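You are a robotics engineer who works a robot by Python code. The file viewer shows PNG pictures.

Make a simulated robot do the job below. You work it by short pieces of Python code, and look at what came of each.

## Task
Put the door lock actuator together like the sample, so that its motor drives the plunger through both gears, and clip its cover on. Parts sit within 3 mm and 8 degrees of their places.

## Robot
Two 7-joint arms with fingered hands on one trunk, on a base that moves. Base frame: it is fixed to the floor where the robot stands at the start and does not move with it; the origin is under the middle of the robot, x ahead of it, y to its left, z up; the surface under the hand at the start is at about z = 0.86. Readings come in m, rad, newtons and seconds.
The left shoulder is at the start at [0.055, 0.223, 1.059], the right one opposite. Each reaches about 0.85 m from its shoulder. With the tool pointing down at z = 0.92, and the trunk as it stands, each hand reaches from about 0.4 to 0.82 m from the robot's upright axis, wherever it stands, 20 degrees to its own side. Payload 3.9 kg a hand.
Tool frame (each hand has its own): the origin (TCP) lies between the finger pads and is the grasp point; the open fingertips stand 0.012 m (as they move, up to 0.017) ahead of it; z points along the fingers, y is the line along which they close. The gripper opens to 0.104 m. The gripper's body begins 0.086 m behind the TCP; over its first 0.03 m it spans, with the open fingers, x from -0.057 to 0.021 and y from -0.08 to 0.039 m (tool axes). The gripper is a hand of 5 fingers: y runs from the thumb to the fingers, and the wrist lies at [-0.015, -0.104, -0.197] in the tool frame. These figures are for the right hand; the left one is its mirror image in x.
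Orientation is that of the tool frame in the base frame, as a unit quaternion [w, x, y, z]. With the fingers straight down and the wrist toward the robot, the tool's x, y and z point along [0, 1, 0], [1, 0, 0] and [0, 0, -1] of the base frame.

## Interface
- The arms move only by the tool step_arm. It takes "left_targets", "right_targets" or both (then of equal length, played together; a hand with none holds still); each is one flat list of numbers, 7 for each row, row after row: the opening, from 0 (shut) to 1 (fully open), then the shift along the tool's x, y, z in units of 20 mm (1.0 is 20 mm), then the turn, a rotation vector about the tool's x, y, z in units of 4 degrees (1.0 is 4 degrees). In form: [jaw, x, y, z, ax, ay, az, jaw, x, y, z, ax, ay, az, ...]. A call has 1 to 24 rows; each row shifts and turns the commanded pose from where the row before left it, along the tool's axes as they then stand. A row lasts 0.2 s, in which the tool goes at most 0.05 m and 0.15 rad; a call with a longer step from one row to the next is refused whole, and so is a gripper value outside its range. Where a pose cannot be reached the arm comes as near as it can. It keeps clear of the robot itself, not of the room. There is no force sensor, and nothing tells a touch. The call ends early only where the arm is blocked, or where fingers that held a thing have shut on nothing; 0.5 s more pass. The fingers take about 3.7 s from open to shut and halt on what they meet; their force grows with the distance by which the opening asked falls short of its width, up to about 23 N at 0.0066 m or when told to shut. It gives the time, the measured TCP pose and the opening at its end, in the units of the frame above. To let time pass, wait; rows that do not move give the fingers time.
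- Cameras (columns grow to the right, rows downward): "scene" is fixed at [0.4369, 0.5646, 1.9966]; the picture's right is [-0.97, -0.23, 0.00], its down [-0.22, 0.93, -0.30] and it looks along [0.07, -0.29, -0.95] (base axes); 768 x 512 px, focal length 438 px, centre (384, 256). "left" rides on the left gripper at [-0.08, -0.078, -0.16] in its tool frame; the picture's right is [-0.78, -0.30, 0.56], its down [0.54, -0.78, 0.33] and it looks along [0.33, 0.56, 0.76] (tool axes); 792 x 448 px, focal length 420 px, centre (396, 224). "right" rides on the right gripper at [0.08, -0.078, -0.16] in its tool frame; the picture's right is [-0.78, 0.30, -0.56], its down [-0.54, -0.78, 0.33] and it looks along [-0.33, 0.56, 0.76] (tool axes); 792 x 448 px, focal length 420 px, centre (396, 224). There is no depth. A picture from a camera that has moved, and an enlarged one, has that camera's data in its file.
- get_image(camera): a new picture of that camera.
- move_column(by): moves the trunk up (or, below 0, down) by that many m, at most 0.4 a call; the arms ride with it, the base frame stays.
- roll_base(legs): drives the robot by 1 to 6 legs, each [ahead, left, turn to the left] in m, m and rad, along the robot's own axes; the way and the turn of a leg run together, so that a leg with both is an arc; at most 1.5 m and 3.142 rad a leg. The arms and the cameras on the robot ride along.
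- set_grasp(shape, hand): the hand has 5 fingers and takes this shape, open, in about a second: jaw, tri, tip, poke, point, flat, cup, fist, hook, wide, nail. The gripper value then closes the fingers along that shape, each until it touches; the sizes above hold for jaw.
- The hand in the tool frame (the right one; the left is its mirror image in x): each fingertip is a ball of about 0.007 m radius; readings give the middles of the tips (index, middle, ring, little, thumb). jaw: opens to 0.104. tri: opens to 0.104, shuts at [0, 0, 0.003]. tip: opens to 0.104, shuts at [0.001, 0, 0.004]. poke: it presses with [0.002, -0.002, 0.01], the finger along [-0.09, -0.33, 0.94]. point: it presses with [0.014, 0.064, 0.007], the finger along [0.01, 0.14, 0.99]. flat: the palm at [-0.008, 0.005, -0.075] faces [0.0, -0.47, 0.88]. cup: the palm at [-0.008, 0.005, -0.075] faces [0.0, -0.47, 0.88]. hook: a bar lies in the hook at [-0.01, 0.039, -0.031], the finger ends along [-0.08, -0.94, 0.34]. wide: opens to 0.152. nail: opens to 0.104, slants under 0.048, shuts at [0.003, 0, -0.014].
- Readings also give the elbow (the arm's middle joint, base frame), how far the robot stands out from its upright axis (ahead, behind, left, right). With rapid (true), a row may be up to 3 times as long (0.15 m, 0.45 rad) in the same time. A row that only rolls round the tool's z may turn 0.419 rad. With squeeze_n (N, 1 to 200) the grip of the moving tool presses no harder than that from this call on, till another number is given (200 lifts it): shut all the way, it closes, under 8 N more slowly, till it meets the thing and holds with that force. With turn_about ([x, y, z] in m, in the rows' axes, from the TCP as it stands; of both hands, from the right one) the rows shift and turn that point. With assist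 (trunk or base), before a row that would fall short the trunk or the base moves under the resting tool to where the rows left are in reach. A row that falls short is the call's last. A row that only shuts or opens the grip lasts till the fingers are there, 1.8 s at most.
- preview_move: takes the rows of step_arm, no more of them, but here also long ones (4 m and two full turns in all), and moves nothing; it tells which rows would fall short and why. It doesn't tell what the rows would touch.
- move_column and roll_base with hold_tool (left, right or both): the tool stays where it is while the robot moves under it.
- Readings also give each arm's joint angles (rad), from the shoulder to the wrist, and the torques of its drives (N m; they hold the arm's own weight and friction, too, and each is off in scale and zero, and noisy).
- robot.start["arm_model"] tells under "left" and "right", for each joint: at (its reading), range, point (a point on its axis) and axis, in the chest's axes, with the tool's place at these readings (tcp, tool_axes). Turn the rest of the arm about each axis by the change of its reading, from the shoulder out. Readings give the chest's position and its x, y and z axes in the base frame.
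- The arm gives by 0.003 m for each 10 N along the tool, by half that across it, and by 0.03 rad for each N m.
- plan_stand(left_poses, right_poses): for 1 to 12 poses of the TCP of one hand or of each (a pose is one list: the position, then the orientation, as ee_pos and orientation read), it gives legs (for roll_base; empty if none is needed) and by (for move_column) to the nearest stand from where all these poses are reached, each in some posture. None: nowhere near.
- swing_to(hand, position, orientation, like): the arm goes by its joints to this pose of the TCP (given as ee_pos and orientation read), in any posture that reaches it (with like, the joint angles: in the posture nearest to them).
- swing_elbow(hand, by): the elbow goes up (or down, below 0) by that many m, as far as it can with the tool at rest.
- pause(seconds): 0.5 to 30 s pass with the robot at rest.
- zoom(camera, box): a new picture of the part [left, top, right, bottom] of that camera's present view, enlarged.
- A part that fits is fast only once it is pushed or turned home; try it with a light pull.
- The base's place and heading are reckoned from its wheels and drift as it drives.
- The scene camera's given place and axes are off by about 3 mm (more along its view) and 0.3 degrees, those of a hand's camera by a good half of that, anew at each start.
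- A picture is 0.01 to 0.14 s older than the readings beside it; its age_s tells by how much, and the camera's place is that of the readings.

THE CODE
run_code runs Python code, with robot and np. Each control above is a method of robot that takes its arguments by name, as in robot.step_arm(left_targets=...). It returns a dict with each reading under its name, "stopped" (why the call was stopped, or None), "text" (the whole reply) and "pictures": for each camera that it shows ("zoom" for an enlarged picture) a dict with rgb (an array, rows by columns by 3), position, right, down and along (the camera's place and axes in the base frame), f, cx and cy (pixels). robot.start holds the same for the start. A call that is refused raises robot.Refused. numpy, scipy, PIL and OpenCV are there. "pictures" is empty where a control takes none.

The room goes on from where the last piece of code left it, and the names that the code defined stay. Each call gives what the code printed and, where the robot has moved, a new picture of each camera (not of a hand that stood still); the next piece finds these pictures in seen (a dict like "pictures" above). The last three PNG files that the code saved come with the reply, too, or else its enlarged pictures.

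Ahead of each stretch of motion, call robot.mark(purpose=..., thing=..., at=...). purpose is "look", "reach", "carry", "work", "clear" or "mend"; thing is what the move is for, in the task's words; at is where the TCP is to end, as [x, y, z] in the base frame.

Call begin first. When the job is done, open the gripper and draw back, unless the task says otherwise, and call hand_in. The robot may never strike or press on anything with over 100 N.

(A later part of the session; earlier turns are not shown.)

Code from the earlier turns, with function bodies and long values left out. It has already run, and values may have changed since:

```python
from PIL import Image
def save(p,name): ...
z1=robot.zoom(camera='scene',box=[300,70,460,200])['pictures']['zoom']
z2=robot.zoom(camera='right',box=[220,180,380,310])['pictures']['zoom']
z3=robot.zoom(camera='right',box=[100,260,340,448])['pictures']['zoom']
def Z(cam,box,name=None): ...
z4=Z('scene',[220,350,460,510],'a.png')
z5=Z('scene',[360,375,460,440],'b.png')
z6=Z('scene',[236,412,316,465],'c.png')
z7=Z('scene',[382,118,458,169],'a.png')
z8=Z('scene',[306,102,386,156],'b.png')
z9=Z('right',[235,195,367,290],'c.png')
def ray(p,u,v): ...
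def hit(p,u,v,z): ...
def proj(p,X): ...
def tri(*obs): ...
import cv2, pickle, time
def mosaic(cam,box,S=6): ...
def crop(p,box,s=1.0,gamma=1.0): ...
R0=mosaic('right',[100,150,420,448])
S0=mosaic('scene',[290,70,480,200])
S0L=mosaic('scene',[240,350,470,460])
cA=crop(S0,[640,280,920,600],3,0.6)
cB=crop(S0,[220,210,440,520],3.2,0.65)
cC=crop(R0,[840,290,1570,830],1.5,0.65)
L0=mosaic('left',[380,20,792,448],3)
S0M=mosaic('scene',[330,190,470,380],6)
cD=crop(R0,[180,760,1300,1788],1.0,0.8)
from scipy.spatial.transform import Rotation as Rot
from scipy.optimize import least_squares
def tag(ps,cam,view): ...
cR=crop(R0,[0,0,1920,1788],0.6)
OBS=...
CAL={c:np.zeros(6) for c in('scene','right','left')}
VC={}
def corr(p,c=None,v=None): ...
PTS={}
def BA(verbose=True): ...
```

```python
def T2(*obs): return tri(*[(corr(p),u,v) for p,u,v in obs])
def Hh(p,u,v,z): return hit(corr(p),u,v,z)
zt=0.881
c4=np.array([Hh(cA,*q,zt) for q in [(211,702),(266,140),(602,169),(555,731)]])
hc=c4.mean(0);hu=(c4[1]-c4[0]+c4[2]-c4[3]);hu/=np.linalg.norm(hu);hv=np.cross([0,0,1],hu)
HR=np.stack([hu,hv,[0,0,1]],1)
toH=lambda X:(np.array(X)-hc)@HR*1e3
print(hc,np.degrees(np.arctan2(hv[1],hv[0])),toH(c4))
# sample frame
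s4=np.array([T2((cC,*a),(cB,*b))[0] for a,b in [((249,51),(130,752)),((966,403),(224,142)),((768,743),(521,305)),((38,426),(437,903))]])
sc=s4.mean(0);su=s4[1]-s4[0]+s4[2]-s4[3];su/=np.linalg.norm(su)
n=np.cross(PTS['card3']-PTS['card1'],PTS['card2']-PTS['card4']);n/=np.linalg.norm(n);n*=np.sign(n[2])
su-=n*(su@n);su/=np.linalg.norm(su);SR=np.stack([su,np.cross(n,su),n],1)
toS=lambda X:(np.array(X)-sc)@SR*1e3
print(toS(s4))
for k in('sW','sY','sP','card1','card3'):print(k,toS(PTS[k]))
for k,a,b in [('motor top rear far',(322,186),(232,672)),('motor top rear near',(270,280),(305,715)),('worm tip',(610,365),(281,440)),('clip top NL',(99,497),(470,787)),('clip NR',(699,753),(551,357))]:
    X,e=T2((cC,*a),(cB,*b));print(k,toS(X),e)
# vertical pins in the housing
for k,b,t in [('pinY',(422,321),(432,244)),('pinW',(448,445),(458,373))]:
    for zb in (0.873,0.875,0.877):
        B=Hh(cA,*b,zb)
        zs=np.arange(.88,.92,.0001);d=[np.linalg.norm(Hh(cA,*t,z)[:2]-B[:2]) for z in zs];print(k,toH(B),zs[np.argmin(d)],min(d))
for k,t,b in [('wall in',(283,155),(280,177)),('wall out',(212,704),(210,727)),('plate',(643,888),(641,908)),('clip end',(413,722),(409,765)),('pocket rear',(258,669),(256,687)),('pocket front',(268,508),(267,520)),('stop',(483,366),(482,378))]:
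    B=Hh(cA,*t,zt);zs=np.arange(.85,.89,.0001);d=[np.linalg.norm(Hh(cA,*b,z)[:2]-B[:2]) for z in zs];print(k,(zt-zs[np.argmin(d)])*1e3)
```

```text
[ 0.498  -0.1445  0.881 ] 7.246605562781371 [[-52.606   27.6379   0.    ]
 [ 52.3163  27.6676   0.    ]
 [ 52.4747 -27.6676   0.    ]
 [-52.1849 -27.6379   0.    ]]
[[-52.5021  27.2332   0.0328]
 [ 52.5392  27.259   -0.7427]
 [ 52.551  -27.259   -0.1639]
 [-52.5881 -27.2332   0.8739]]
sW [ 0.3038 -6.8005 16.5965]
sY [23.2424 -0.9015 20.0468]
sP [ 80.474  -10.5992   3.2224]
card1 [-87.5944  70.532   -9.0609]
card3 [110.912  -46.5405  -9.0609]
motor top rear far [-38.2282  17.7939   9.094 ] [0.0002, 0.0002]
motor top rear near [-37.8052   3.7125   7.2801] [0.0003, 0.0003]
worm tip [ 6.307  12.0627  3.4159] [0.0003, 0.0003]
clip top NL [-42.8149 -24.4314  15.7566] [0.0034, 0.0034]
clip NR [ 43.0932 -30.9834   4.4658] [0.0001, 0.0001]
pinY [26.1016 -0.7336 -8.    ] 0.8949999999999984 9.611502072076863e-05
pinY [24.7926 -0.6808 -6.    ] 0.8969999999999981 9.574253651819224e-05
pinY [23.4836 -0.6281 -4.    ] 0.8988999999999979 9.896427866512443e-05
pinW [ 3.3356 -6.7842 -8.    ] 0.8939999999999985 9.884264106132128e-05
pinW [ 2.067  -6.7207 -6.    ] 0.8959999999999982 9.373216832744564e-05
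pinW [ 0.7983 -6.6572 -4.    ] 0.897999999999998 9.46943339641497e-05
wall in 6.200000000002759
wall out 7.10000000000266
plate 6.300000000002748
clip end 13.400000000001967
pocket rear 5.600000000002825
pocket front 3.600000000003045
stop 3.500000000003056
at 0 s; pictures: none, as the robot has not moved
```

```python
def ortho(p,O,R,ur,vr,h,s=10,gamma=0.7,grid=10,raw=False):
    q=p if raw else corr(p)
    us=ur[0]+(np.arange(int((ur[1]-ur[0])*s))+.5)/s;vs=vr[1]-(np.arange(int((vr[1]-vr[0])*s))+.5)/s
    U,V=np.meshgrid(us,vs)
    X=np.array(O)+(np.stack([U,V,np.full_like(U,h)],-1)*1e-3)@R.T-q['position']
    zz=X@q['along']
    im=cv2.remap(p['rgb'],(q['cx']+q['f']*(X@q['right'])/zz-.5).astype(np.float32),(q['cy']+q['f']*(X@q['down'])/zz-.5).astype(np.float32),cv2.INTER_CUBIC)
    im=(255*(im/255.)**gamma).astype(np.uint8)
    if grid:
        for u in range(int(np.ceil(ur[0]/grid)*grid),int(ur[1])+1,grid):
            x=int(round((u-ur[0])*s))
            cv2.putText(im,str(u),(x-8,12),0,0.4,(0,255,255),1)
            for v in range(int(np.ceil(vr[0]/grid)*grid),int(vr[1])+1,grid):
                y=int(round((vr[1]-v)*s));cv2.drawMarker(im,(x,y),(0,255,0),0,7,1)
                cv2.putText(im,str(v),(2,y+4),0,0.4,(0,255,255),1)
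    return im
def sv(im,n): Image.fromarray(im).save(n)
sv(ortho(S0,hc,HR,(-62,92),(-36,36),-1,8,0.55),'a.png')
sv(ortho(R0,sc,SR,(-62,92),(-36,36),3,8,0.65),'b.png')
sv(np.vstack([ortho(R0,hc,HR,(-140,40),(80,135),-2,7),ortho(S0,hc,HR,(-140,40),(80,135),-2,7)]),'c.png')
```

```text
at 0 s; pictures: a.png, b.png, c.png
```

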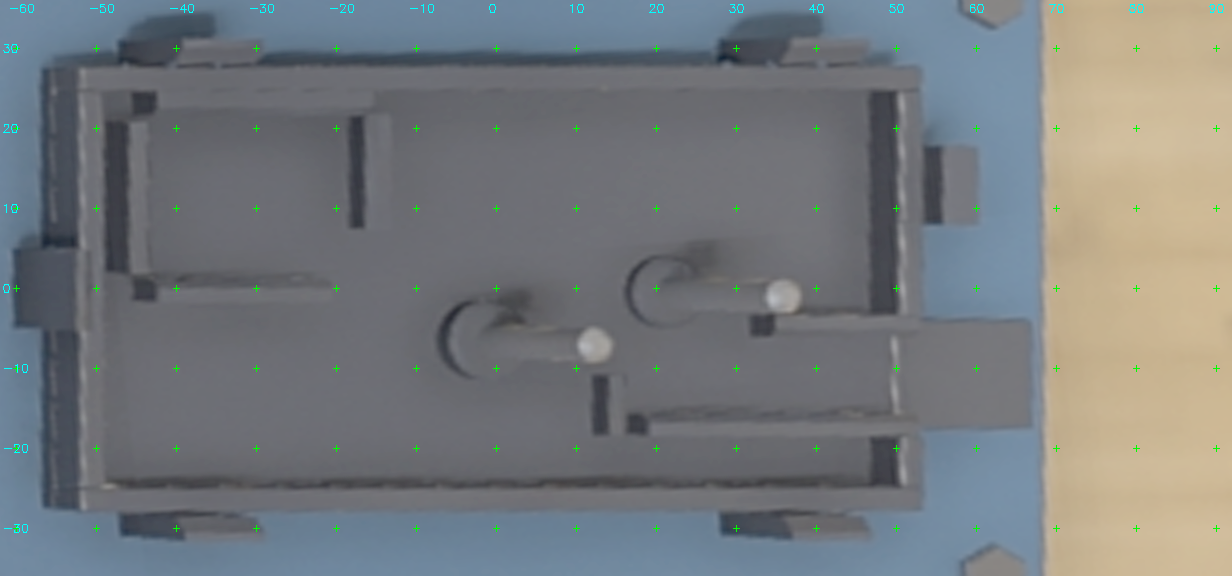

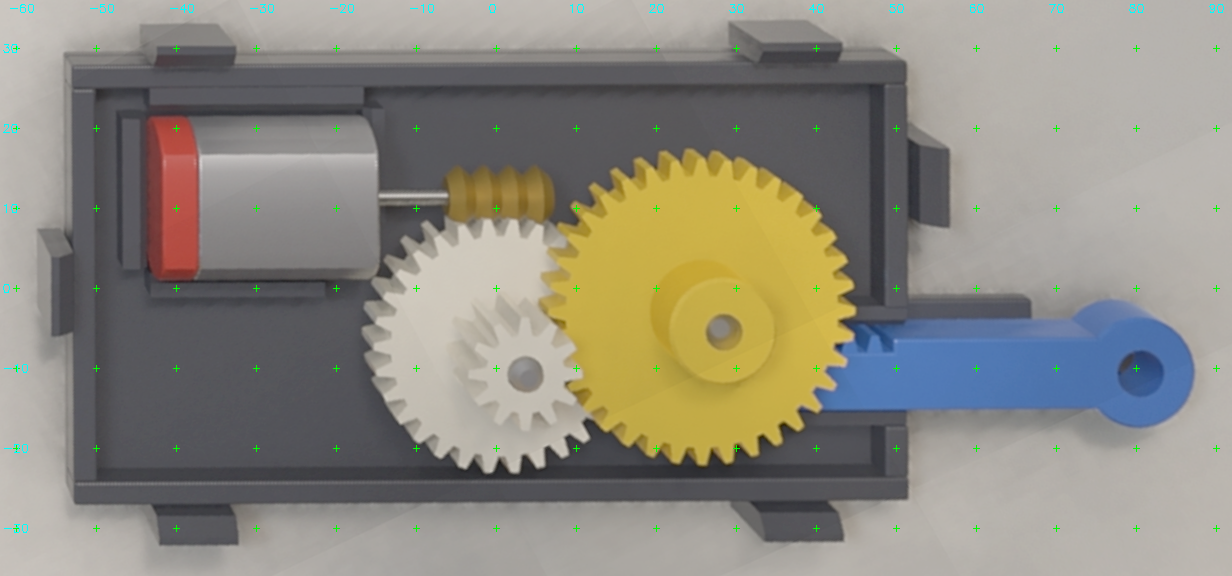

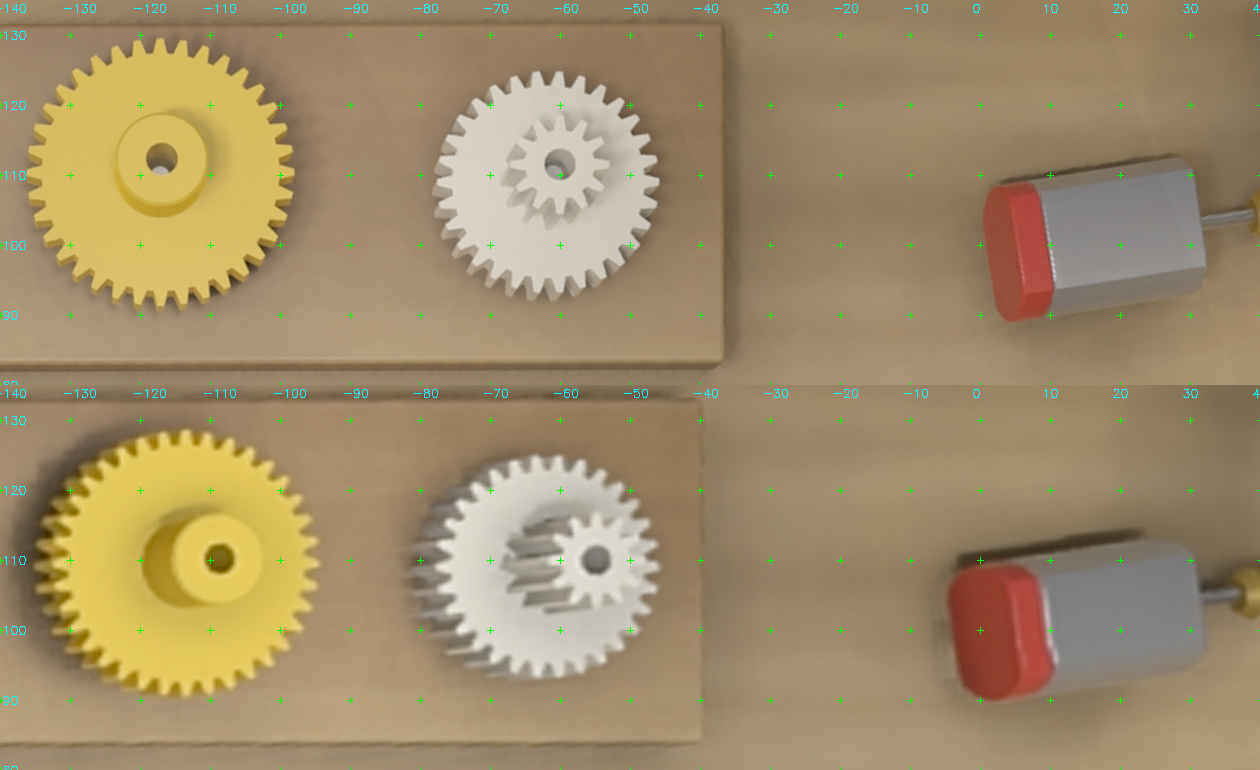

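```python
from scipy.spatial.transform import Slerp
from scipy.interpolate import BSpline
ST=dict(robot.start)
def upd(r,show=None):
    ST.update({k:v for k,v in r.items() if k!='pictures'})
    if r.get('stopped'): print('STOPPED',r['stopped'])
    for h in ([show] if isinstance(show,str) else show or []):
        p,R=pose(h);print('t',ST['t'],h,p,'yaw',round(np.degrees(np.arctan2(R[1,1],R[0,1])),2),'z-axis',R[:,2],'w',ST[h+'_width'],'\n tips',ST[h+'_fingertips'],'\n q',ST[h+'_joint angles'],'tau',ST[h+'_joint torques'])
    return r
def q2R(q): return Rot.from_quat([q[1],q[2],q[3],q[0]]).as_matrix()
def R2q(R): x,y,z,w=Rot.from_matrix(R).as_quat();return [float(w),float(x),float(y),float(z)]
def pose(h): return np.array(ST[h+'_ee_pos']),q2R(ST[h+'_orientation'])
def Ry(deg,tilt=0,pitch=0):
    a=np.radians(deg);R=np.array([[-np.sin(a),np.cos(a),0],[np.cos(a),np.sin(a),0],[0,0,-1.]]).T
    return R@Rot.from_rotvec([0,np.radians(tilt),0]).as_matrix()@Rot.from_rotvec([np.radians(pitch),0,0]).as_matrix()
def rows_of(p0,R0_,seq):
    out=[]
    for p,R,j in seq:
        out+=[float(j),*(R0_.T@(p-p0)/0.02),*(Rot.from_matrix(R0_.T@R).as_rotvec()/np.radians(4))];p0,R0_=p,R
    return [float(v) for v in out]
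def path(p0,R0_,pts,R1,jaw,n=None,vmax=0.035,wmax=0.12,rot_span=(0,1)):
    P=np.array([p0]+[np.array(p,float) for p in pts]);k=min(2,len(P)-1)
    kn=np.r_[[0]*k,np.linspace(0,1,len(P)-k+1),[1]*k];C=BSpline(kn,P,k)(np.linspace(0,1,400))
    L=np.r_[0,np.cumsum(np.linalg.norm(np.diff(C,axis=0),axis=1))]+np.arange(400)*1e-12
    rv=Rot.from_matrix(R0_.T@R1).as_rotvec()
    if n is None:n=int(max(2,np.ceil(1.5*max(L[-1]/vmax,np.linalg.norm(rv)/wmax/(rot_span[1]-rot_span[0])))))
    seq=[]
    for i in range(1,n+1):
        t=i/n;s=t*t*(3-2*t);sr=np.clip((s-rot_span[0])/(rot_span[1]-rot_span[0]),0,1)
        seq.append((np.array([np.interp(s*L[-1],L,C[:,a]) for a in range(3)]),R0_@Rot.from_rotvec(rv*sr).as_matrix(),jaw))
    return seq
JAW={'left':1.,'right':1.}
def play(h,seq,**kw):
    p0,R0_=pose(h);JAW[h]=seq[-1][2]
    return upd(robot.step_arm(**{h+'_targets':rows_of(p0,R0_,seq)},**kw),h)
def go(h,pts,R=None,jaw=None,n=None,vmax=0.035,preview=False,rot_span=(0,1),**kw):
    p0,R0_=pose(h);seq=path(p0,R0_,pts,R0_ if R is None else R,JAW[h] if jaw is None else jaw,n,vmax,rot_span=rot_span)
    if preview: print(len(seq),robot.preview_move(**{h+'_targets':rows_of(p0,R0_,seq)})['text']);return seq
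    return play(h,seq,**kw)
fromH=lambda u,v,z:hc+HR@np.array([u,v,z])*1e-3
pl=lambda p,R:[float(v) for v in p]+R2q(R)
for tilt in (0,15,-15,30,-30):
    R=Ry(-77,tilt);print(tilt,R[:,2],robot.plan_stand(left_poses=[pl([0.655,0.72,0.875],R)])['text'])
for y in (203.5,113.5,-66.5,23.5):
    print('cover',y,robot.plan_stand(left_poses=[pl([0.366,0.58,0.885],Ry(y)),pl([0.498,-0.1445,0.90],Ry(y+163.75))])['text'])
sp=dict(robot.start['pictures']['scene']);tag([sp],'scene','S')
print('edge',Hh(sp,472,90,.864),Hh(sp,453,505,.864),'stool',Hh(sp,700,420,0),'shelf',Hh(sp,500,180,0.1),Hh(sp,500,120,0.6),'base',Hh(sp,464,275,.2),Hh(sp,510,222,.2))
sv(ortho(R0,sc,SR,(-50,15),(-5,30),8.5,16,0.65,5),'a.png');sv(ortho(R0,hc,HR,(-2,63),(85,120),-2,16,0.65,5),'b.png')
```

```text
0 [ 0.  0. -1.] legs: [[0.075, 0.45, 0.0]]
by: -0.1
15 [ 0.2522  0.0582 -0.9659] legs: [[0.075, 0.375, 0.0]]
by: -0.1
-15 [-0.2522 -0.0582 -0.9659] legs: [[0.15, 0.6, 0.0]]
by: 0.0
30 [ 0.4872  0.1125 -0.866 ] legs: [[0.075, 0.3, 0.0]]
by: 0.0
-30 [-0.4872 -0.1125 -0.866 ] legs: [[0.15, 0.6, 0.0], [0.0, 0.0, -0.262]]
by: 0.0
cover 203.5 legs: [[0.075, 0.0, 0.0]]
by: -0.1
cover 113.5 legs: []
by: -0.1
cover -66.5 legs: [[0.15, 0.0, 0.0], [0.0, 0.0, -0.262]]
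by: 0.0
cover 23.5 legs: [[0.15, -0.075, 0.0]]
by: 0.0
edge [ 0.3771 -0.3673  0.864 ] [0.2272 0.7681 0.864 ] stool [-0.9025  0.3621  0.    ] shelf [ 0.1189 -0.5161  0.1   ] [ 0.2396 -0.4766  0.6   ] base [0.2172 0.0195 0.2   ] [ 0.0617 -0.2653  0.2   ]
at 0 s; pictures: scene, a.png, b.png
```

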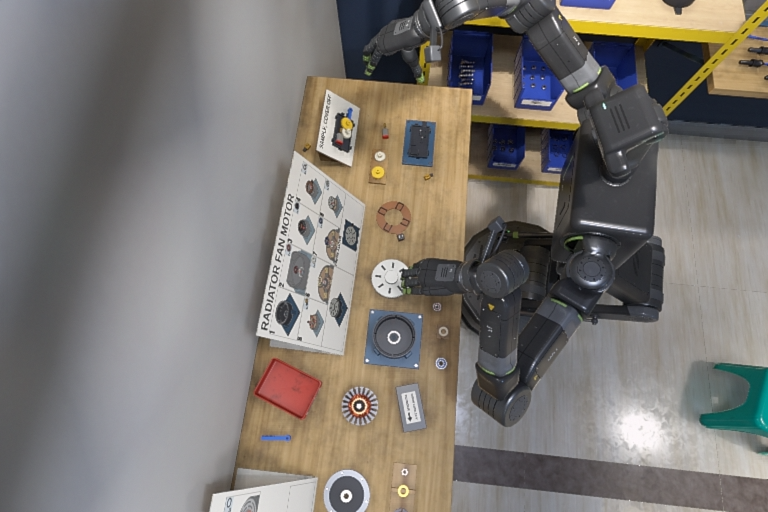

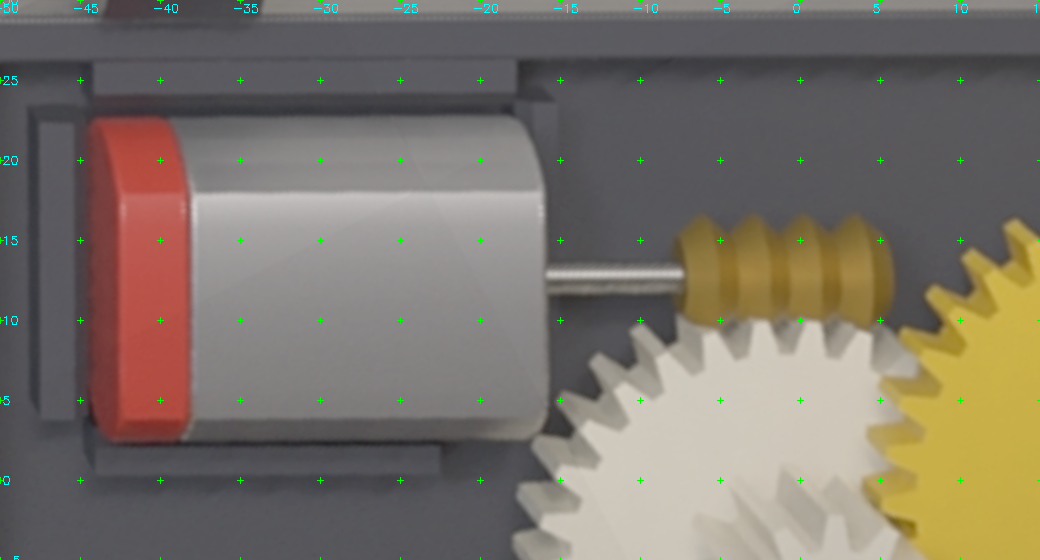

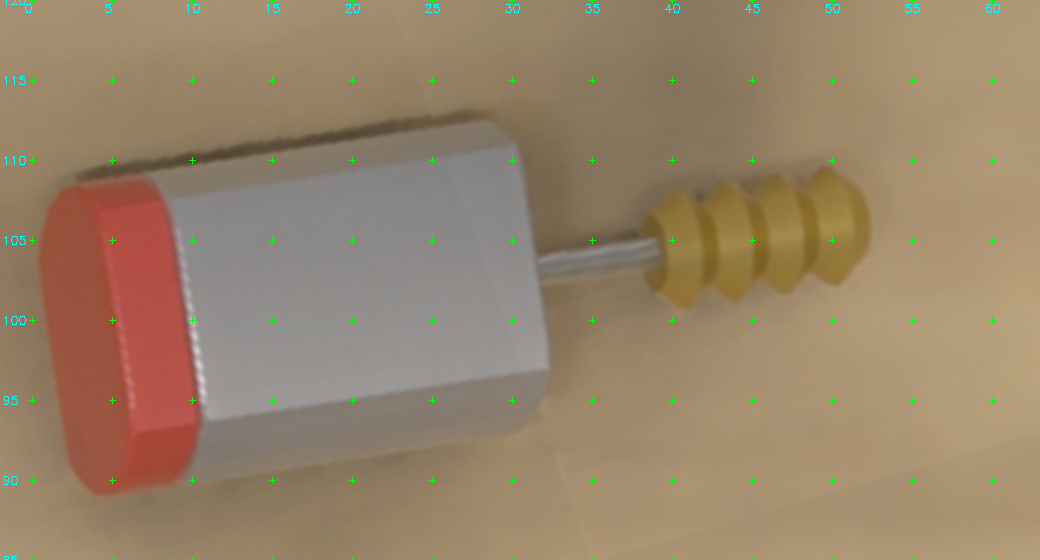

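```python
gm=fromH(22.8,102.7,0);print(gm)
robot.mark(purpose='reach',thing='motor',at=[float(gm[0]),float(gm[1]),0.882])
upd(robot.set_grasp(shape='tip',hand='right'),'right')
go('right',[[gm[0],gm[1],0.945]],Ry(15.85),0.38,preview=True);
```

```text
[ 0.6027 -0.1541  0.881 ]
t 0.9 right [ 0.57   -0.0961  1.198 ] yaw 0.0 z-axis [ 0.     -0.0028 -1.    ] w 0.1034 
 tips [[0.0005, 0.0582, 0.0036], [-0.0089, -0.0044, -0.0421], [-0.0255, -0.0074, -0.0491], [-0.0363, -0.0089, -0.0566], [0.0, -0.0588, 0.0014]] 
 q [2.32, 0.363, -1.393, 1.206, -1.676, 1.7, -2.309] tau [13.13, -1.17, 4.92, -2.77, -0.57, -0.79, 0.0]
12 every row is in reach
right fingertips at the last pose, as now bent (base frame): [[0.657, -0.138, 0.942], [0.6, -0.164, 0.987], [0.6, -0.181, 0.995], [0.603, -0.193, 1.001], [0.545, -0.171, 0.943]]
at 1 s; pictures: scene
```

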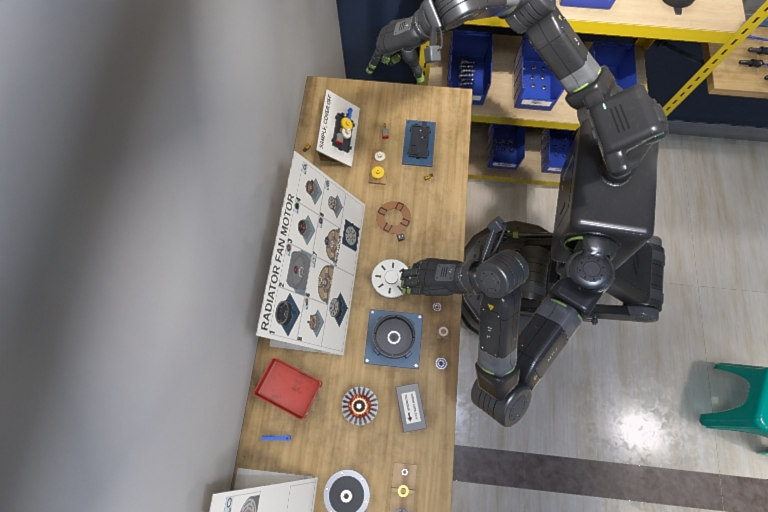

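```python
r=go('right',[[gm[0],gm[1],0.94]],Ry(15.85),0.34)
print(r['text'])
```

```text
t 4.5 right [ 0.6009 -0.1558  0.9389] yaw 15.94 z-axis [-0.0016  0.0012 -1.    ] w 0.0335 
 tips [[0.0005, 0.0251, 0.0046], [-0.0086, -0.0043, -0.047], [-0.0252, -0.0068, -0.0555], [-0.0357, -0.0071, -0.0617], [-0.0002, -0.0251, 0.0036]] 
 q [1.843, 0.73, -1.484, 1.653, -1.871, 1.216, -2.443] tau [14.85, -0.57, 6.86, -1.62, -0.35, -0.79, -0.05]
t: 4.5
left_ee_pos: [0.388, 0.3129, 1.0665]
left_orientation: [0.0, 0.708, 0.706, -0.001]
left_width: 0.1038
left_shape: jaw
left_fingertips: [[-0.0057, 0.0569, 0.0025], [0.0109, 0.058, 0.0037], [0.0271, 0.0604, 0.0003], [0.0433, 0.0563, -0.0194], [-0.0003, -0.0589, 0.0023]]
left_joint angles: [1.51, 1.143, -0.436, 2.194, 1.48, -2.009, 0.84]
left_joint torques: [8.44, 1.45, 4.39, -2.74, -0.54, 0.46, -0.2]
left_elbow: [0.1983, 0.517, 1.0446]
right_ee_pos: [0.6009, -0.1558, 0.9389]
right_orientation: [-0.001, 0.602, 0.798, 0.0]
right_width: 0.0335
right_shape: tip
right_fingertips: [[0.0005, 0.0251, 0.0046], [-0.0086, -0.0043, -0.047], [-0.0252, -0.0068, -0.0555], [-0.0357, -0.0071, -0.0617], [-0.0002, -0.0251, 0.0036]]
right_joint angles: [1.843, 0.73, -1.484, 1.653, -1.871, 1.216, -2.443]
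right_joint torques: [14.85, -0.57, 6.86, -1.62, -0.35, -0.79, -0.05]
right_elbow: [0.3077, -0.4275, 1.0889]
right joints allow a turn about the tool's z of: [2.443, -0.349]
trunk travel left (down, up): [-0.182, 0.209]
robot x, y, heading: [-0.0022, 0.001, 0.003]
stands out: [0.649, 0.421, 0.598, 0.496]
chest position: [0.0172, -0.0003, 1.0636]
chest axes: [[0.9875, -0.0001, -0.1578], [0.0, 1.0, -0.0007], [0.1578, 0.0006, 0.9875]]
at 5 s; pictures: scene, right
```

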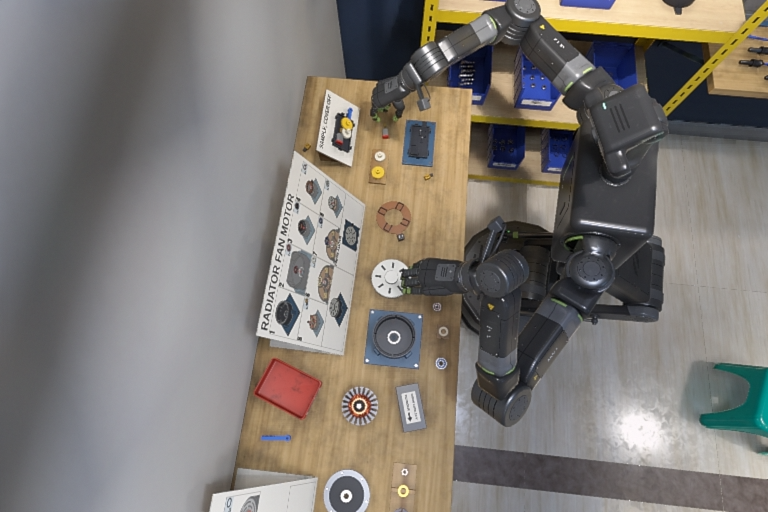

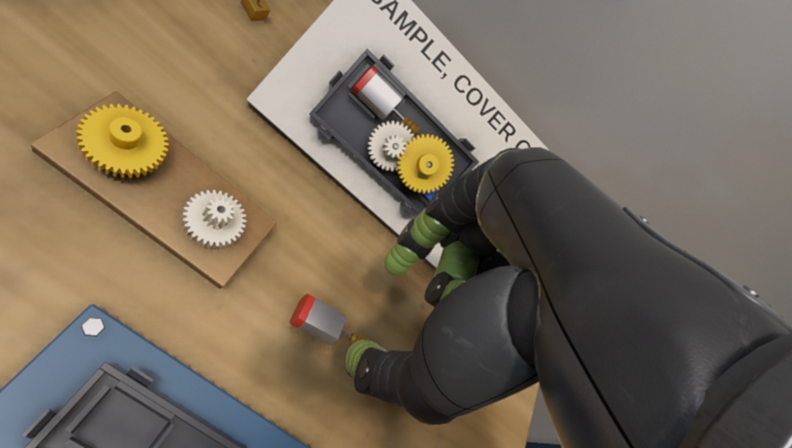

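```python
VIEWS={}
def snap(cam,view,box,S=6):
    p=mosaic(cam,box,S);tag([p],cam,'S' if cam=='scene' else view)
    if cam!='scene': p['tool']=pose(cam)
    VIEWS.setdefault(view,[]).append(p);return p
R1a=snap('right','R1',[60,90,390,400],3);save(R1a,'a.png')
R1b=snap('right','R1',[240,40,500,230],4);save(R1b,'b.png')
S1=snap('scene','S1',[340,70,466,153]);save(crop(S1,[100,0,600,498],2,0.7),'c.png')
for k in('Y','W','boltFL','hFL'):print(k,proj(corr(R1a),PTS[k]))
for k in('sY','sW','card4'):print(k,proj(corr(R1b),PTS[k]))
p,R=pose('right');print(R.T@(R1a['position']-p),R.T@R1a['along'],R.T@R1a['right'])
p,R=np.array(robot.start['right_ee_pos']),q2R(robot.start['right_orientation']);print(R.T@(R0['position']-p),R.T@R0['along'],R.T@R0['right'])
```

```text
Y [199.4059 105.2253]
W [486.9117 349.9122]
boltFL [ 98.4736 702.4091]
hFL [133.9411 808.5915]
sY [766.3374 488.9838]
sW [631.9557 414.4137]
card4 [ 31.4324 222.0188]
[ 0.0813 -0.0769 -0.1611] [-0.3353  0.5543  0.7618] [-0.7747  0.2979 -0.5578]
[ 0.0791 -0.0779 -0.1597] [-0.3337  0.5569  0.7607] [-0.7764  0.2952 -0.5567]
at 5 s; pictures: a.png, b.png, c.png
```

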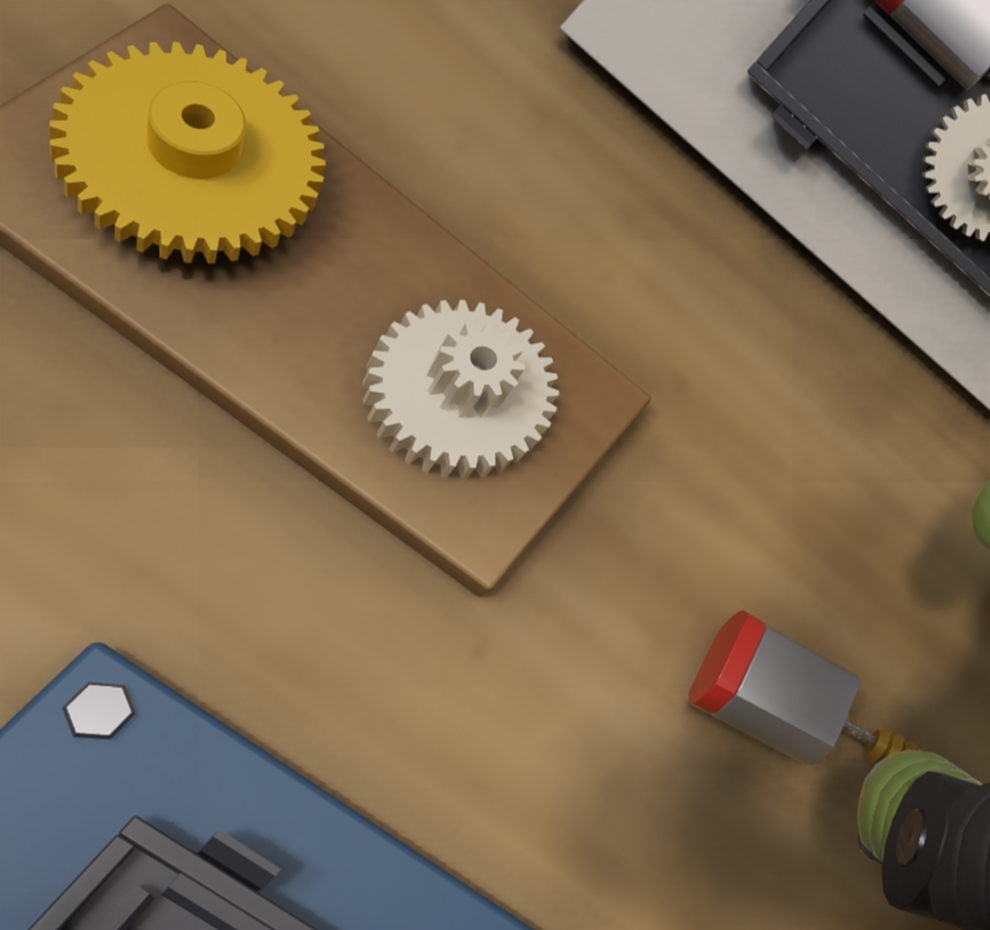

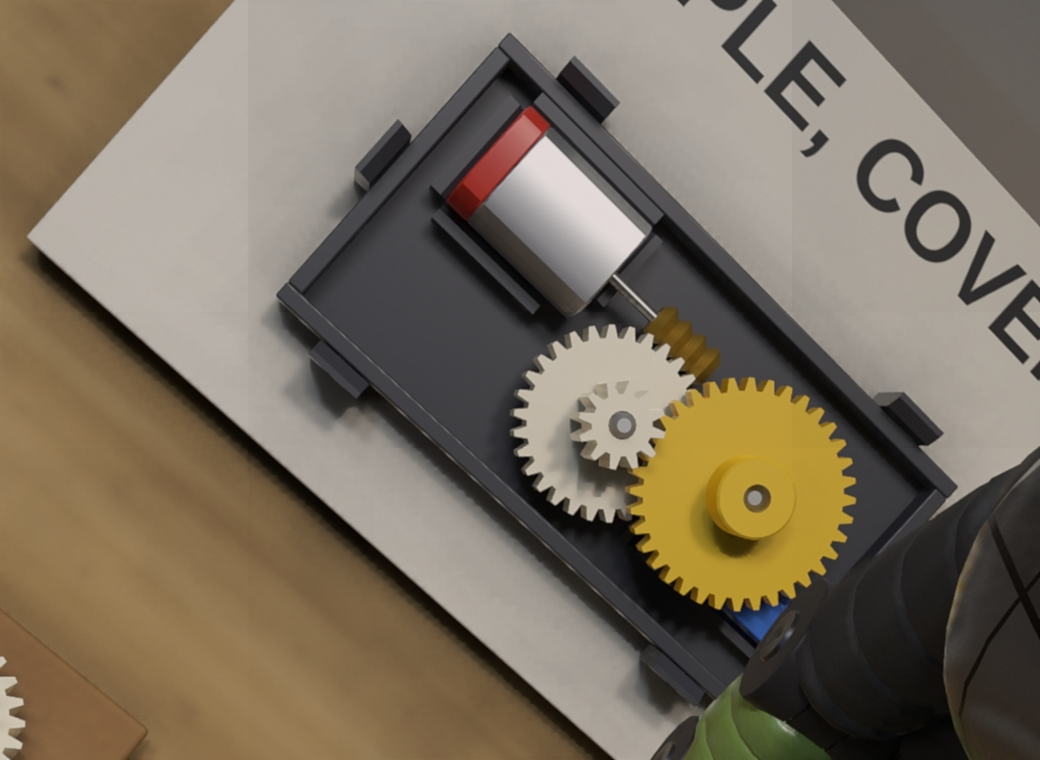

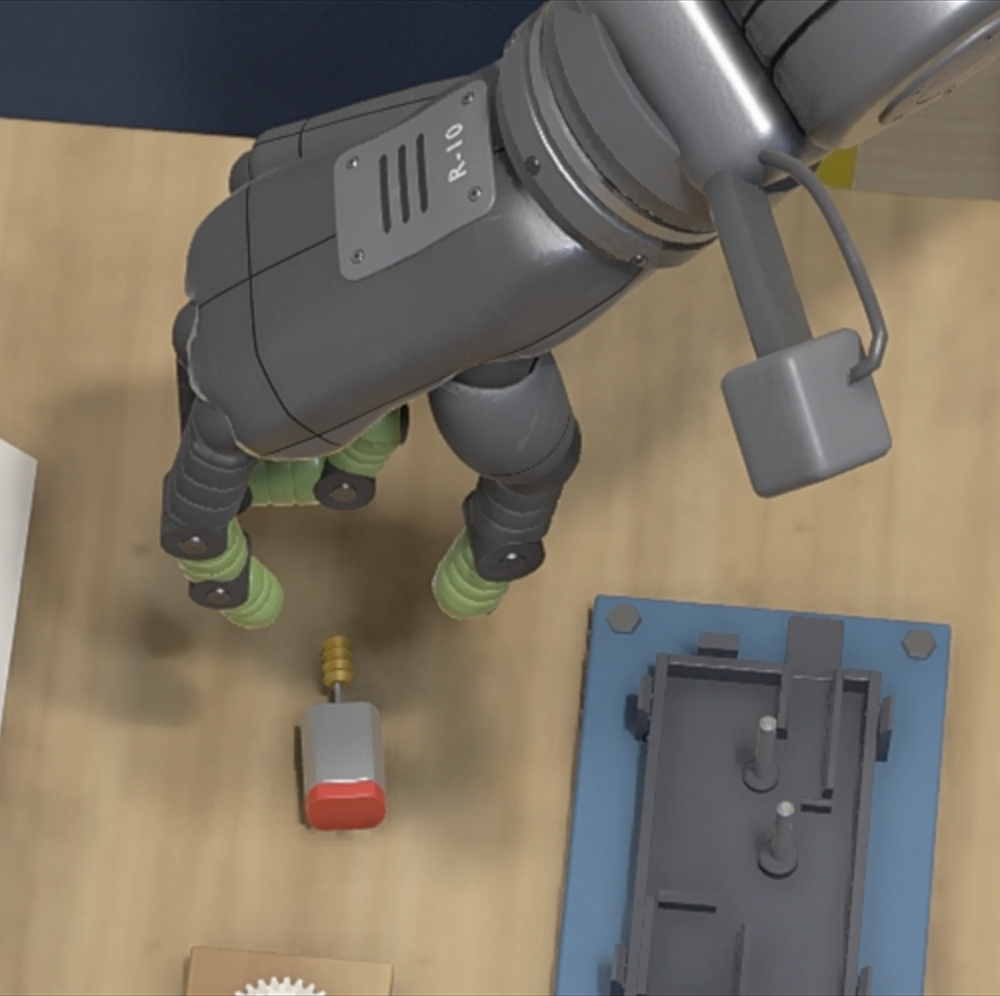

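```python
def add(**kw):
    for k,o in kw.items(): OBS.setdefault(k,[]).append(o)
add(Y=(R1a,198,116),W=(R1a,483.5,358),boltFL=(R1a,98.5,710),hFL=(R1a,136,816),sY=(R1b,758,498),sW=(R1b,623,425),card4=(R1b,27,237))
OBS['mFF']=[(R1a,858,684),(cD,969,433)];OBS['mRedF']=[(R1a,766,625),(cD,857,415)]
OBS['sFL']=[(R1b,510,33),(cC,249,51)];OBS['sNL']=[(R1b,276,296),(cC,38,426),(cB,437,903)]
BA()
p,R=pose('right')
tips=[p+R@np.array(ST['right_fingertips'][i]) for i in(0,4)]
def draw_ball(im,p,X,r=0.007,col=(255,0,255)):
    q=corr(p);c=proj(q,X);rr=r*q['f']/((X-q['position'])@q['along'])
    cv2.circle(im,tuple(int(v*16) for v in c-.5),int(rr*16),col,1,cv2.LINE_AA,4)
c=crop(S1,[150,220,420,440],3.5);im=c['rgb'].copy()
for X in tips: draw_ball(im,c,X)
sv(im,'a.png')
R1c=snap('right','R1',[280,230,430,400],5);im=R1c['rgb'].copy()
for X in tips: draw_ball(im,R1c,X)
sv(im,'b.png')
```

```text
scene [ -0.5145   0.5827 -11.8183  -0.8734  -1.4402   0.0182] +- [2.6 2.4 3.1 2.2 2.2 2.4]
right [ 0.1466  0.6376  0.7748 -0.2371 -1.0644 -1.2222] +- [1.2 1.4 1.7 2.  2.1 2.2]
left [-0.0079  0.4289 -0.302   0.7747 -0.6088  1.6919] +- [1.4 1.3 1.5 2.6 2.8 2.6]
L0 [-0.    0.02 -0.01  0.09 -0.07  0.18]
R0 [-0.13  0.02  0.08 -0.11 -0.52 -0.53]
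R1 [ 0.13  0.   -0.06  0.08  0.4   0.39]
card1 [ 0.7643 -0.0113  0.9438] [1.5 1.4 2.1] [-0.8  0.4 -0.7 -0.9]
card2 [ 0.791  -0.2103  0.9426] [1.7 1.8 2.4] [ 0.2 -0.   0.   0.2]
card3 [ 0.6992 -0.2211  0.8669] [1.6 1.8 2.8] [-0.4  0.2 -0.3 -0.4]
card4 [ 0.6735 -0.0232  0.8666] [1.4 1.3 2. ] [ 0.1  0.5 -0.4  0.  -0.  -0.1]
sW [ 0.6993 -0.1086  0.9137] [1.4 1.4 1.9] [ 0.3 -0.6  0.7  0.5  0.1  0.1]
sY [ 0.7045 -0.1313  0.9204] [1.4 1.4 1.9] [ 0.1 -0.4  0.2 -0.5 -0.3  0.1]
sP [ 0.7152 -0.1883  0.8999] [1.6 1.6 2.5] [ 0.2 -0.1  0.1  0.2]
Y [ 0.5924 -0.0154  0.8909] [1.3 1.3 1.9] [-0.1 -0.6  0.4 -0.2 -0.   0.1]
W [ 0.5997 -0.0709  0.8862] [1.3 1.3 2. ] [-0.2 -0.3  0.1 -0.2  0.   0.1]
boltFL [ 0.5265 -0.0753  0.8691] [1.3 1.3 2. ] [-0.2  0.1  0.  -0.1  0.1 -0. ]
boltFR [ 0.5438 -0.2084  0.8688] [1.4 1.7 3. ] [-0.1  0.3 -0.5 -0.1]
hFL [ 0.5193 -0.0907  0.8758] [1.3 1.3 2.1] [ 0.7 -0.4  0.2  0.3 -0.2  0.1]
hFR [ 0.5326 -0.1956  0.876 ] [1.4 1.6 2.9] [ 0.1 -0.2  0.4  0.1]
b1 [0.5136 0.3783 0.8689] [1.5 1.4 3. ] [-0.1  0.5 -0.3 -0.5]
b2 [0.3904 0.3626 0.8696] [1.5 1.4 2.9] [-0.  0. -0. -0.]
brg [0.3515 0.3261 0.8668] [1.5 1.4 2.9] [ 0.  -0.4  0.5  0.4]
s1 [0.5129 0.2562 0.8753] [1.4 1.3 3. ] [ 0.2 -0.5  0.3  0.8]
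s2 [0.4891 0.2436 0.8753] [1.4 1.3 3. ] [-0.   0.1 -0.  -0.1]
s3 [0.5208 0.2817 0.8752] [1.4 1.3 3. ] [-0.1  0.4 -0.3 -0.6]
s4 [0.5081 0.3056 0.8754] [1.4 1.3 3. ] [-0.1  0.2 -0.2 -0.3]
s5 [0.4824 0.3136 0.8754] [1.4 1.3 2.9] [-0.   0.1 -0.1 -0.1]
t1 [0.4895 0.1606 0.8767] [1.3 1.5 3.1] [-0.   0.1 -0.  -0.2]
t2 [0.4833 0.1563 0.8749] [1.3 1.5 3.1] [-0.1  0.3 -0.  -0.5]
pic [0.616  0.1963 0.9033] [1.5 1.4 3. ] [ 0.1 -0.2  0.   0.3]
pic2 [0.5948 0.2288 0.874 ] [1.5 1.4 3.1] [ 0.  -0.1  0.   0.2]
pic3 [0.629  0.2319 0.9332] [1.5 1.4 2.8] [ 0.2 -0.4  0.1  0.7]
mFF [ 0.6142 -0.1639  0.8702] [1.5 1.5 2.5] [-0.2 -0.1  0.3  0.1]
mRedF [ 0.6063 -0.1407  0.8764] [1.5 1.4 2.4] [ 0.1  0.1 -0.3 -0. ]
sFL [ 0.7299 -0.0513  0.9221] [1.4 1.4 2. ] [ 0.2  0.1 -0.3 -0. ]
sNL [ 0.6873 -0.0568  0.8865] [1.4 1.4 2. ] [ 0.6 -0.5  0.2  1.8 -0.3  1.5]
at 5 s; pictures: a.png, b.png
```

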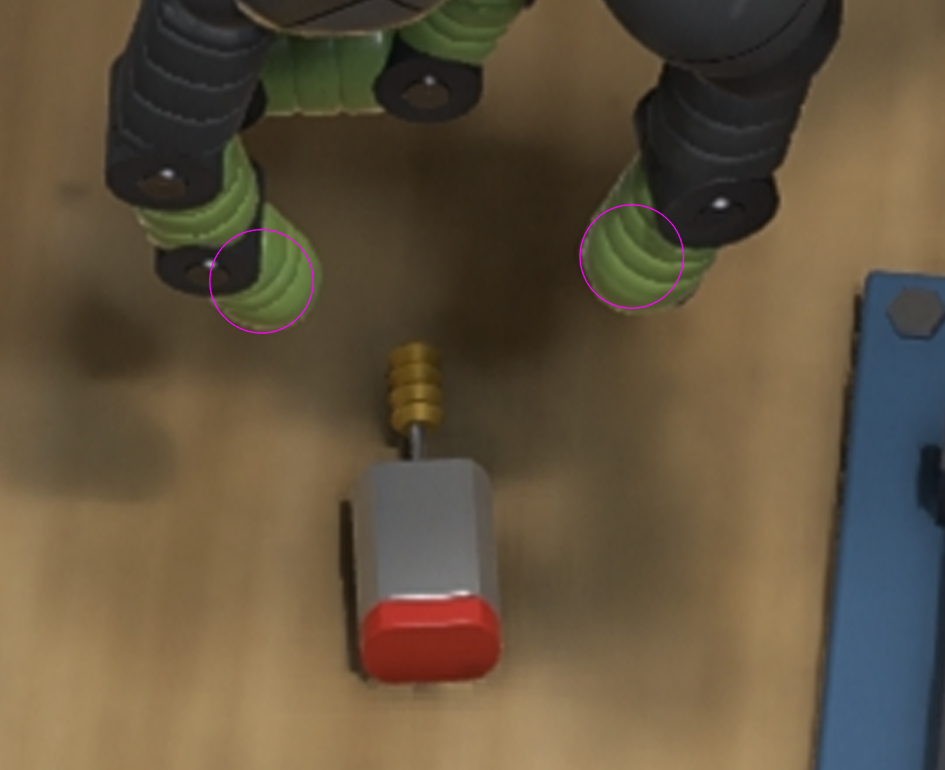

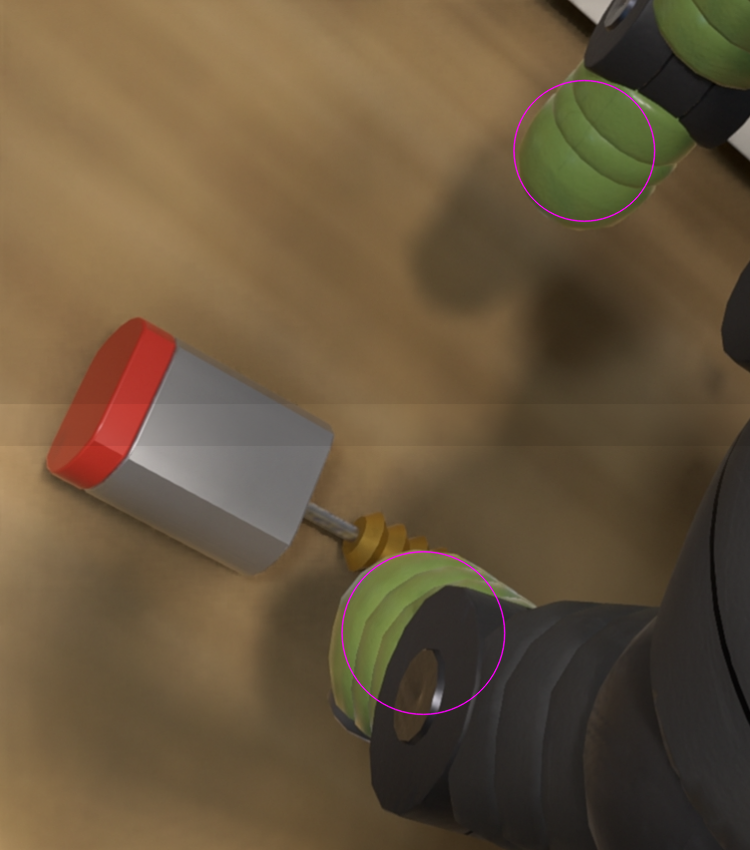

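```python
OBS.pop('mFF');OBS.pop('mRedF');BA(False)
def setH(c,ang):
    global hc,HR,hyaw
    hc=np.array(c);hyaw=ang;a=np.radians(ang);hv=np.array([np.cos(a),np.sin(a),0]);HR=np.stack([np.cross(hv,[0,0,1]),hv,[0,0,1]],1)
def H_from_scene(zt):
    c4=np.array([Hh(cA,*q,zt) for q in [(211,702),(266,140),(602,169),(555,731)]])
    hu=(c4[1]-c4[0]+c4[2]-c4[3]);setH(c4.mean(0),np.degrees(np.arctan2(hu[1],hu[0]))+90);print(hc,hyaw,toH(c4))
H_from_scene(0.8762)
sv(np.vstack([ortho(p,hc,HR,(-2,53),(85,120),-2,10,0.65,5) for p in (R1c,R0,S1)]),'a.png')
s4=np.array([T2((cC,*a),(cB,*b))[0] for a,b in [((249,51),(130,752)),((966,403),(224,142)),((768,743),(521,305)),((38,426),(437,903))]])
s4[0]=PTS['sFL'];s4[3]=PTS['sNL']
sc=s4.mean(0);su=s4[1]-s4[0]+s4[2]-s4[3];su/=np.linalg.norm(su)
n=np.cross(PTS['card3']-PTS['card1'],PTS['card2']-PTS['card4']);n/=np.linalg.norm(n);n*=np.sign(n[2])
su-=n*(su@n);su/=np.linalg.norm(su);SR=np.stack([su,np.cross(n,su),n],1)
print(toS(s4))
for k in('sW','sY','sP','card1','card3'):print(k,toS(PTS[k]))
sv(np.vstack([ortho(R1b,sc,SR,(-58,58),(-33,33),h,9,0.6,10) for h in (-1,8.5)]),'b.png')
```

```text
[ 0.4984 -0.1467  0.8762] 7.256401425047201 [[-53.0228  27.8844   0.    ]
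 [ 52.7453  27.911    0.    ]
 [ 52.8894 -27.911    0.    ]
 [-52.6119 -27.8844   0.    ]]
[[-52.945   27.927   -0.1321]
 [ 52.9986  27.5236  -0.2147]
 [ 52.7867 -27.5236   0.4417]
 [-52.8404 -27.927   -0.0949]]
sW [-0.0553 -6.4021 17.6875]
sY [23.0606 -0.373  21.4713]
sP [ 81.0547 -10.8396   3.8038]
card1 [-88.213   71.8845  -8.6241]
card3 [111.6838 -47.3633  -8.6241]
at 5 s; pictures: a.png, b.png
```

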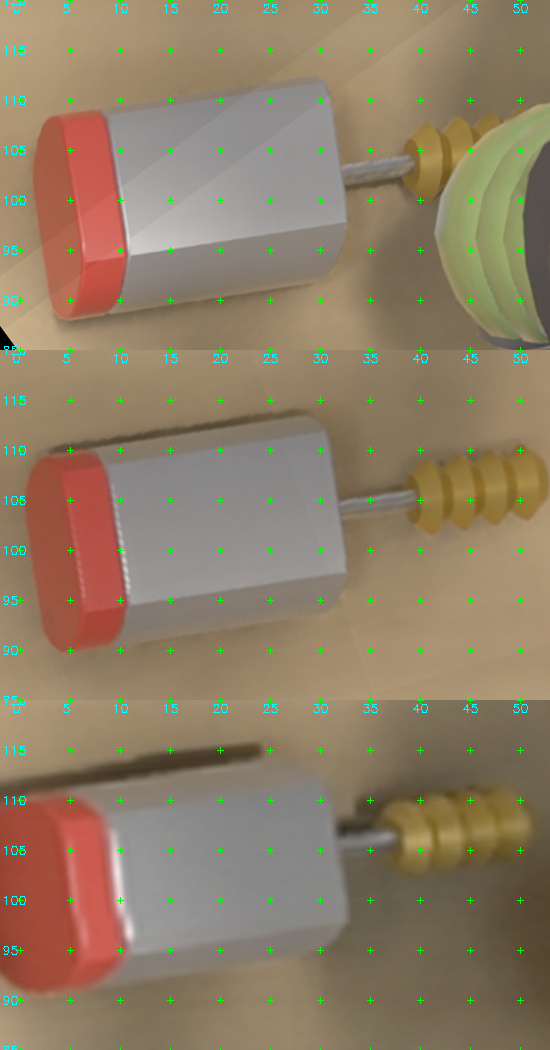

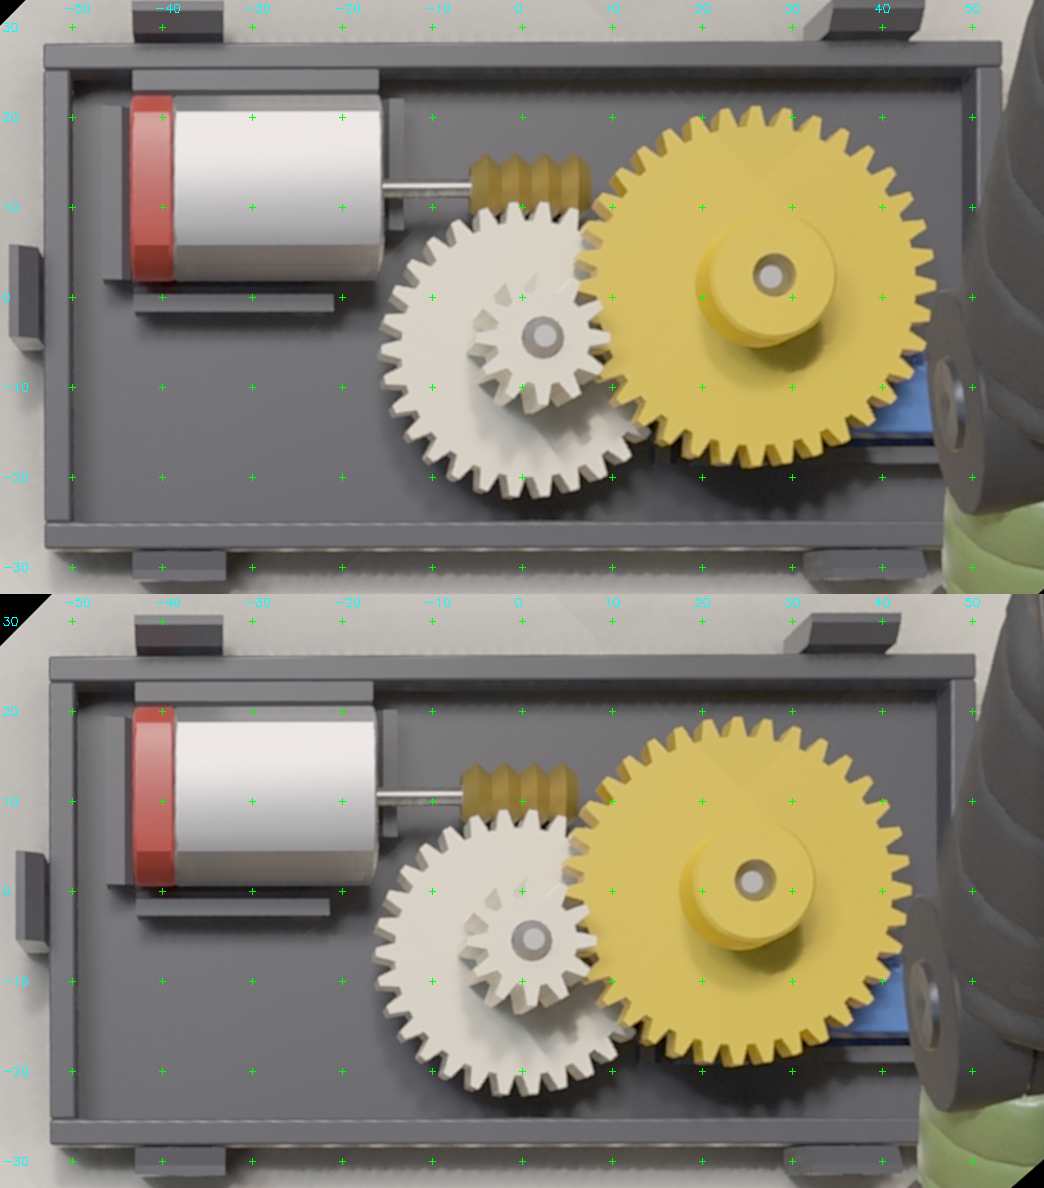

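```python
p,R=pose('right')
for k,(a,b) in enumerate([((588,158),(268,280)),((418,640),(638,259))]):
    X,e=T2((R1c,*a),(c,*b));print(X,e,(X-tips[k])*1e3)
    for pp,uv in((R1c,a),(c,b)): print('  ',(Hh(pp,*uv,tips[k][2])-tips[k])*1e3)
print(r['pictures'].keys())
for i in range(2):
    g=robot.get_image(camera='right');print(g.keys(),g['pictures']['right']['position'])
g=robot.get_image(camera='left')['pictures']['left'];print(g['position'],g['along'],g['right'],L0['position'],L0['along'],L0['right'])
```

```text
[ 0.6242 -0.1489  0.9346] [0.0002, 0.0002] [-0.7071 -0.4373  0.3317]
   [-0.2547 -0.7481  0.    ]
   [-0.7879 -0.3979  0.    ]
[ 0.576  -0.1628  0.9353] [0.0001, 0.0001] [-0.8352  0.1069 -0.0247]
   [-0.7791  0.0509  0.    ]
   [-0.8929  0.2014  0.    ]
dict_keys([])
dict_keys(['stopped', 'text', 'taken', 'pictures']) [ 0.5049 -0.0989  1.1002]
dict_keys(['stopped', 'text', 'taken', 'pictures']) [ 0.5049 -0.0989  1.1002]
[0.3094 0.2317 1.2276] [ 0.5525  0.3344 -0.7634] [-0.2969 -0.7769 -0.5553] [0.309  0.2321 1.2276] [ 0.5533  0.3349 -0.7627] [-0.2965 -0.7765 -0.5561]
at 5 s; pictures: none, as the robot has not moved
```

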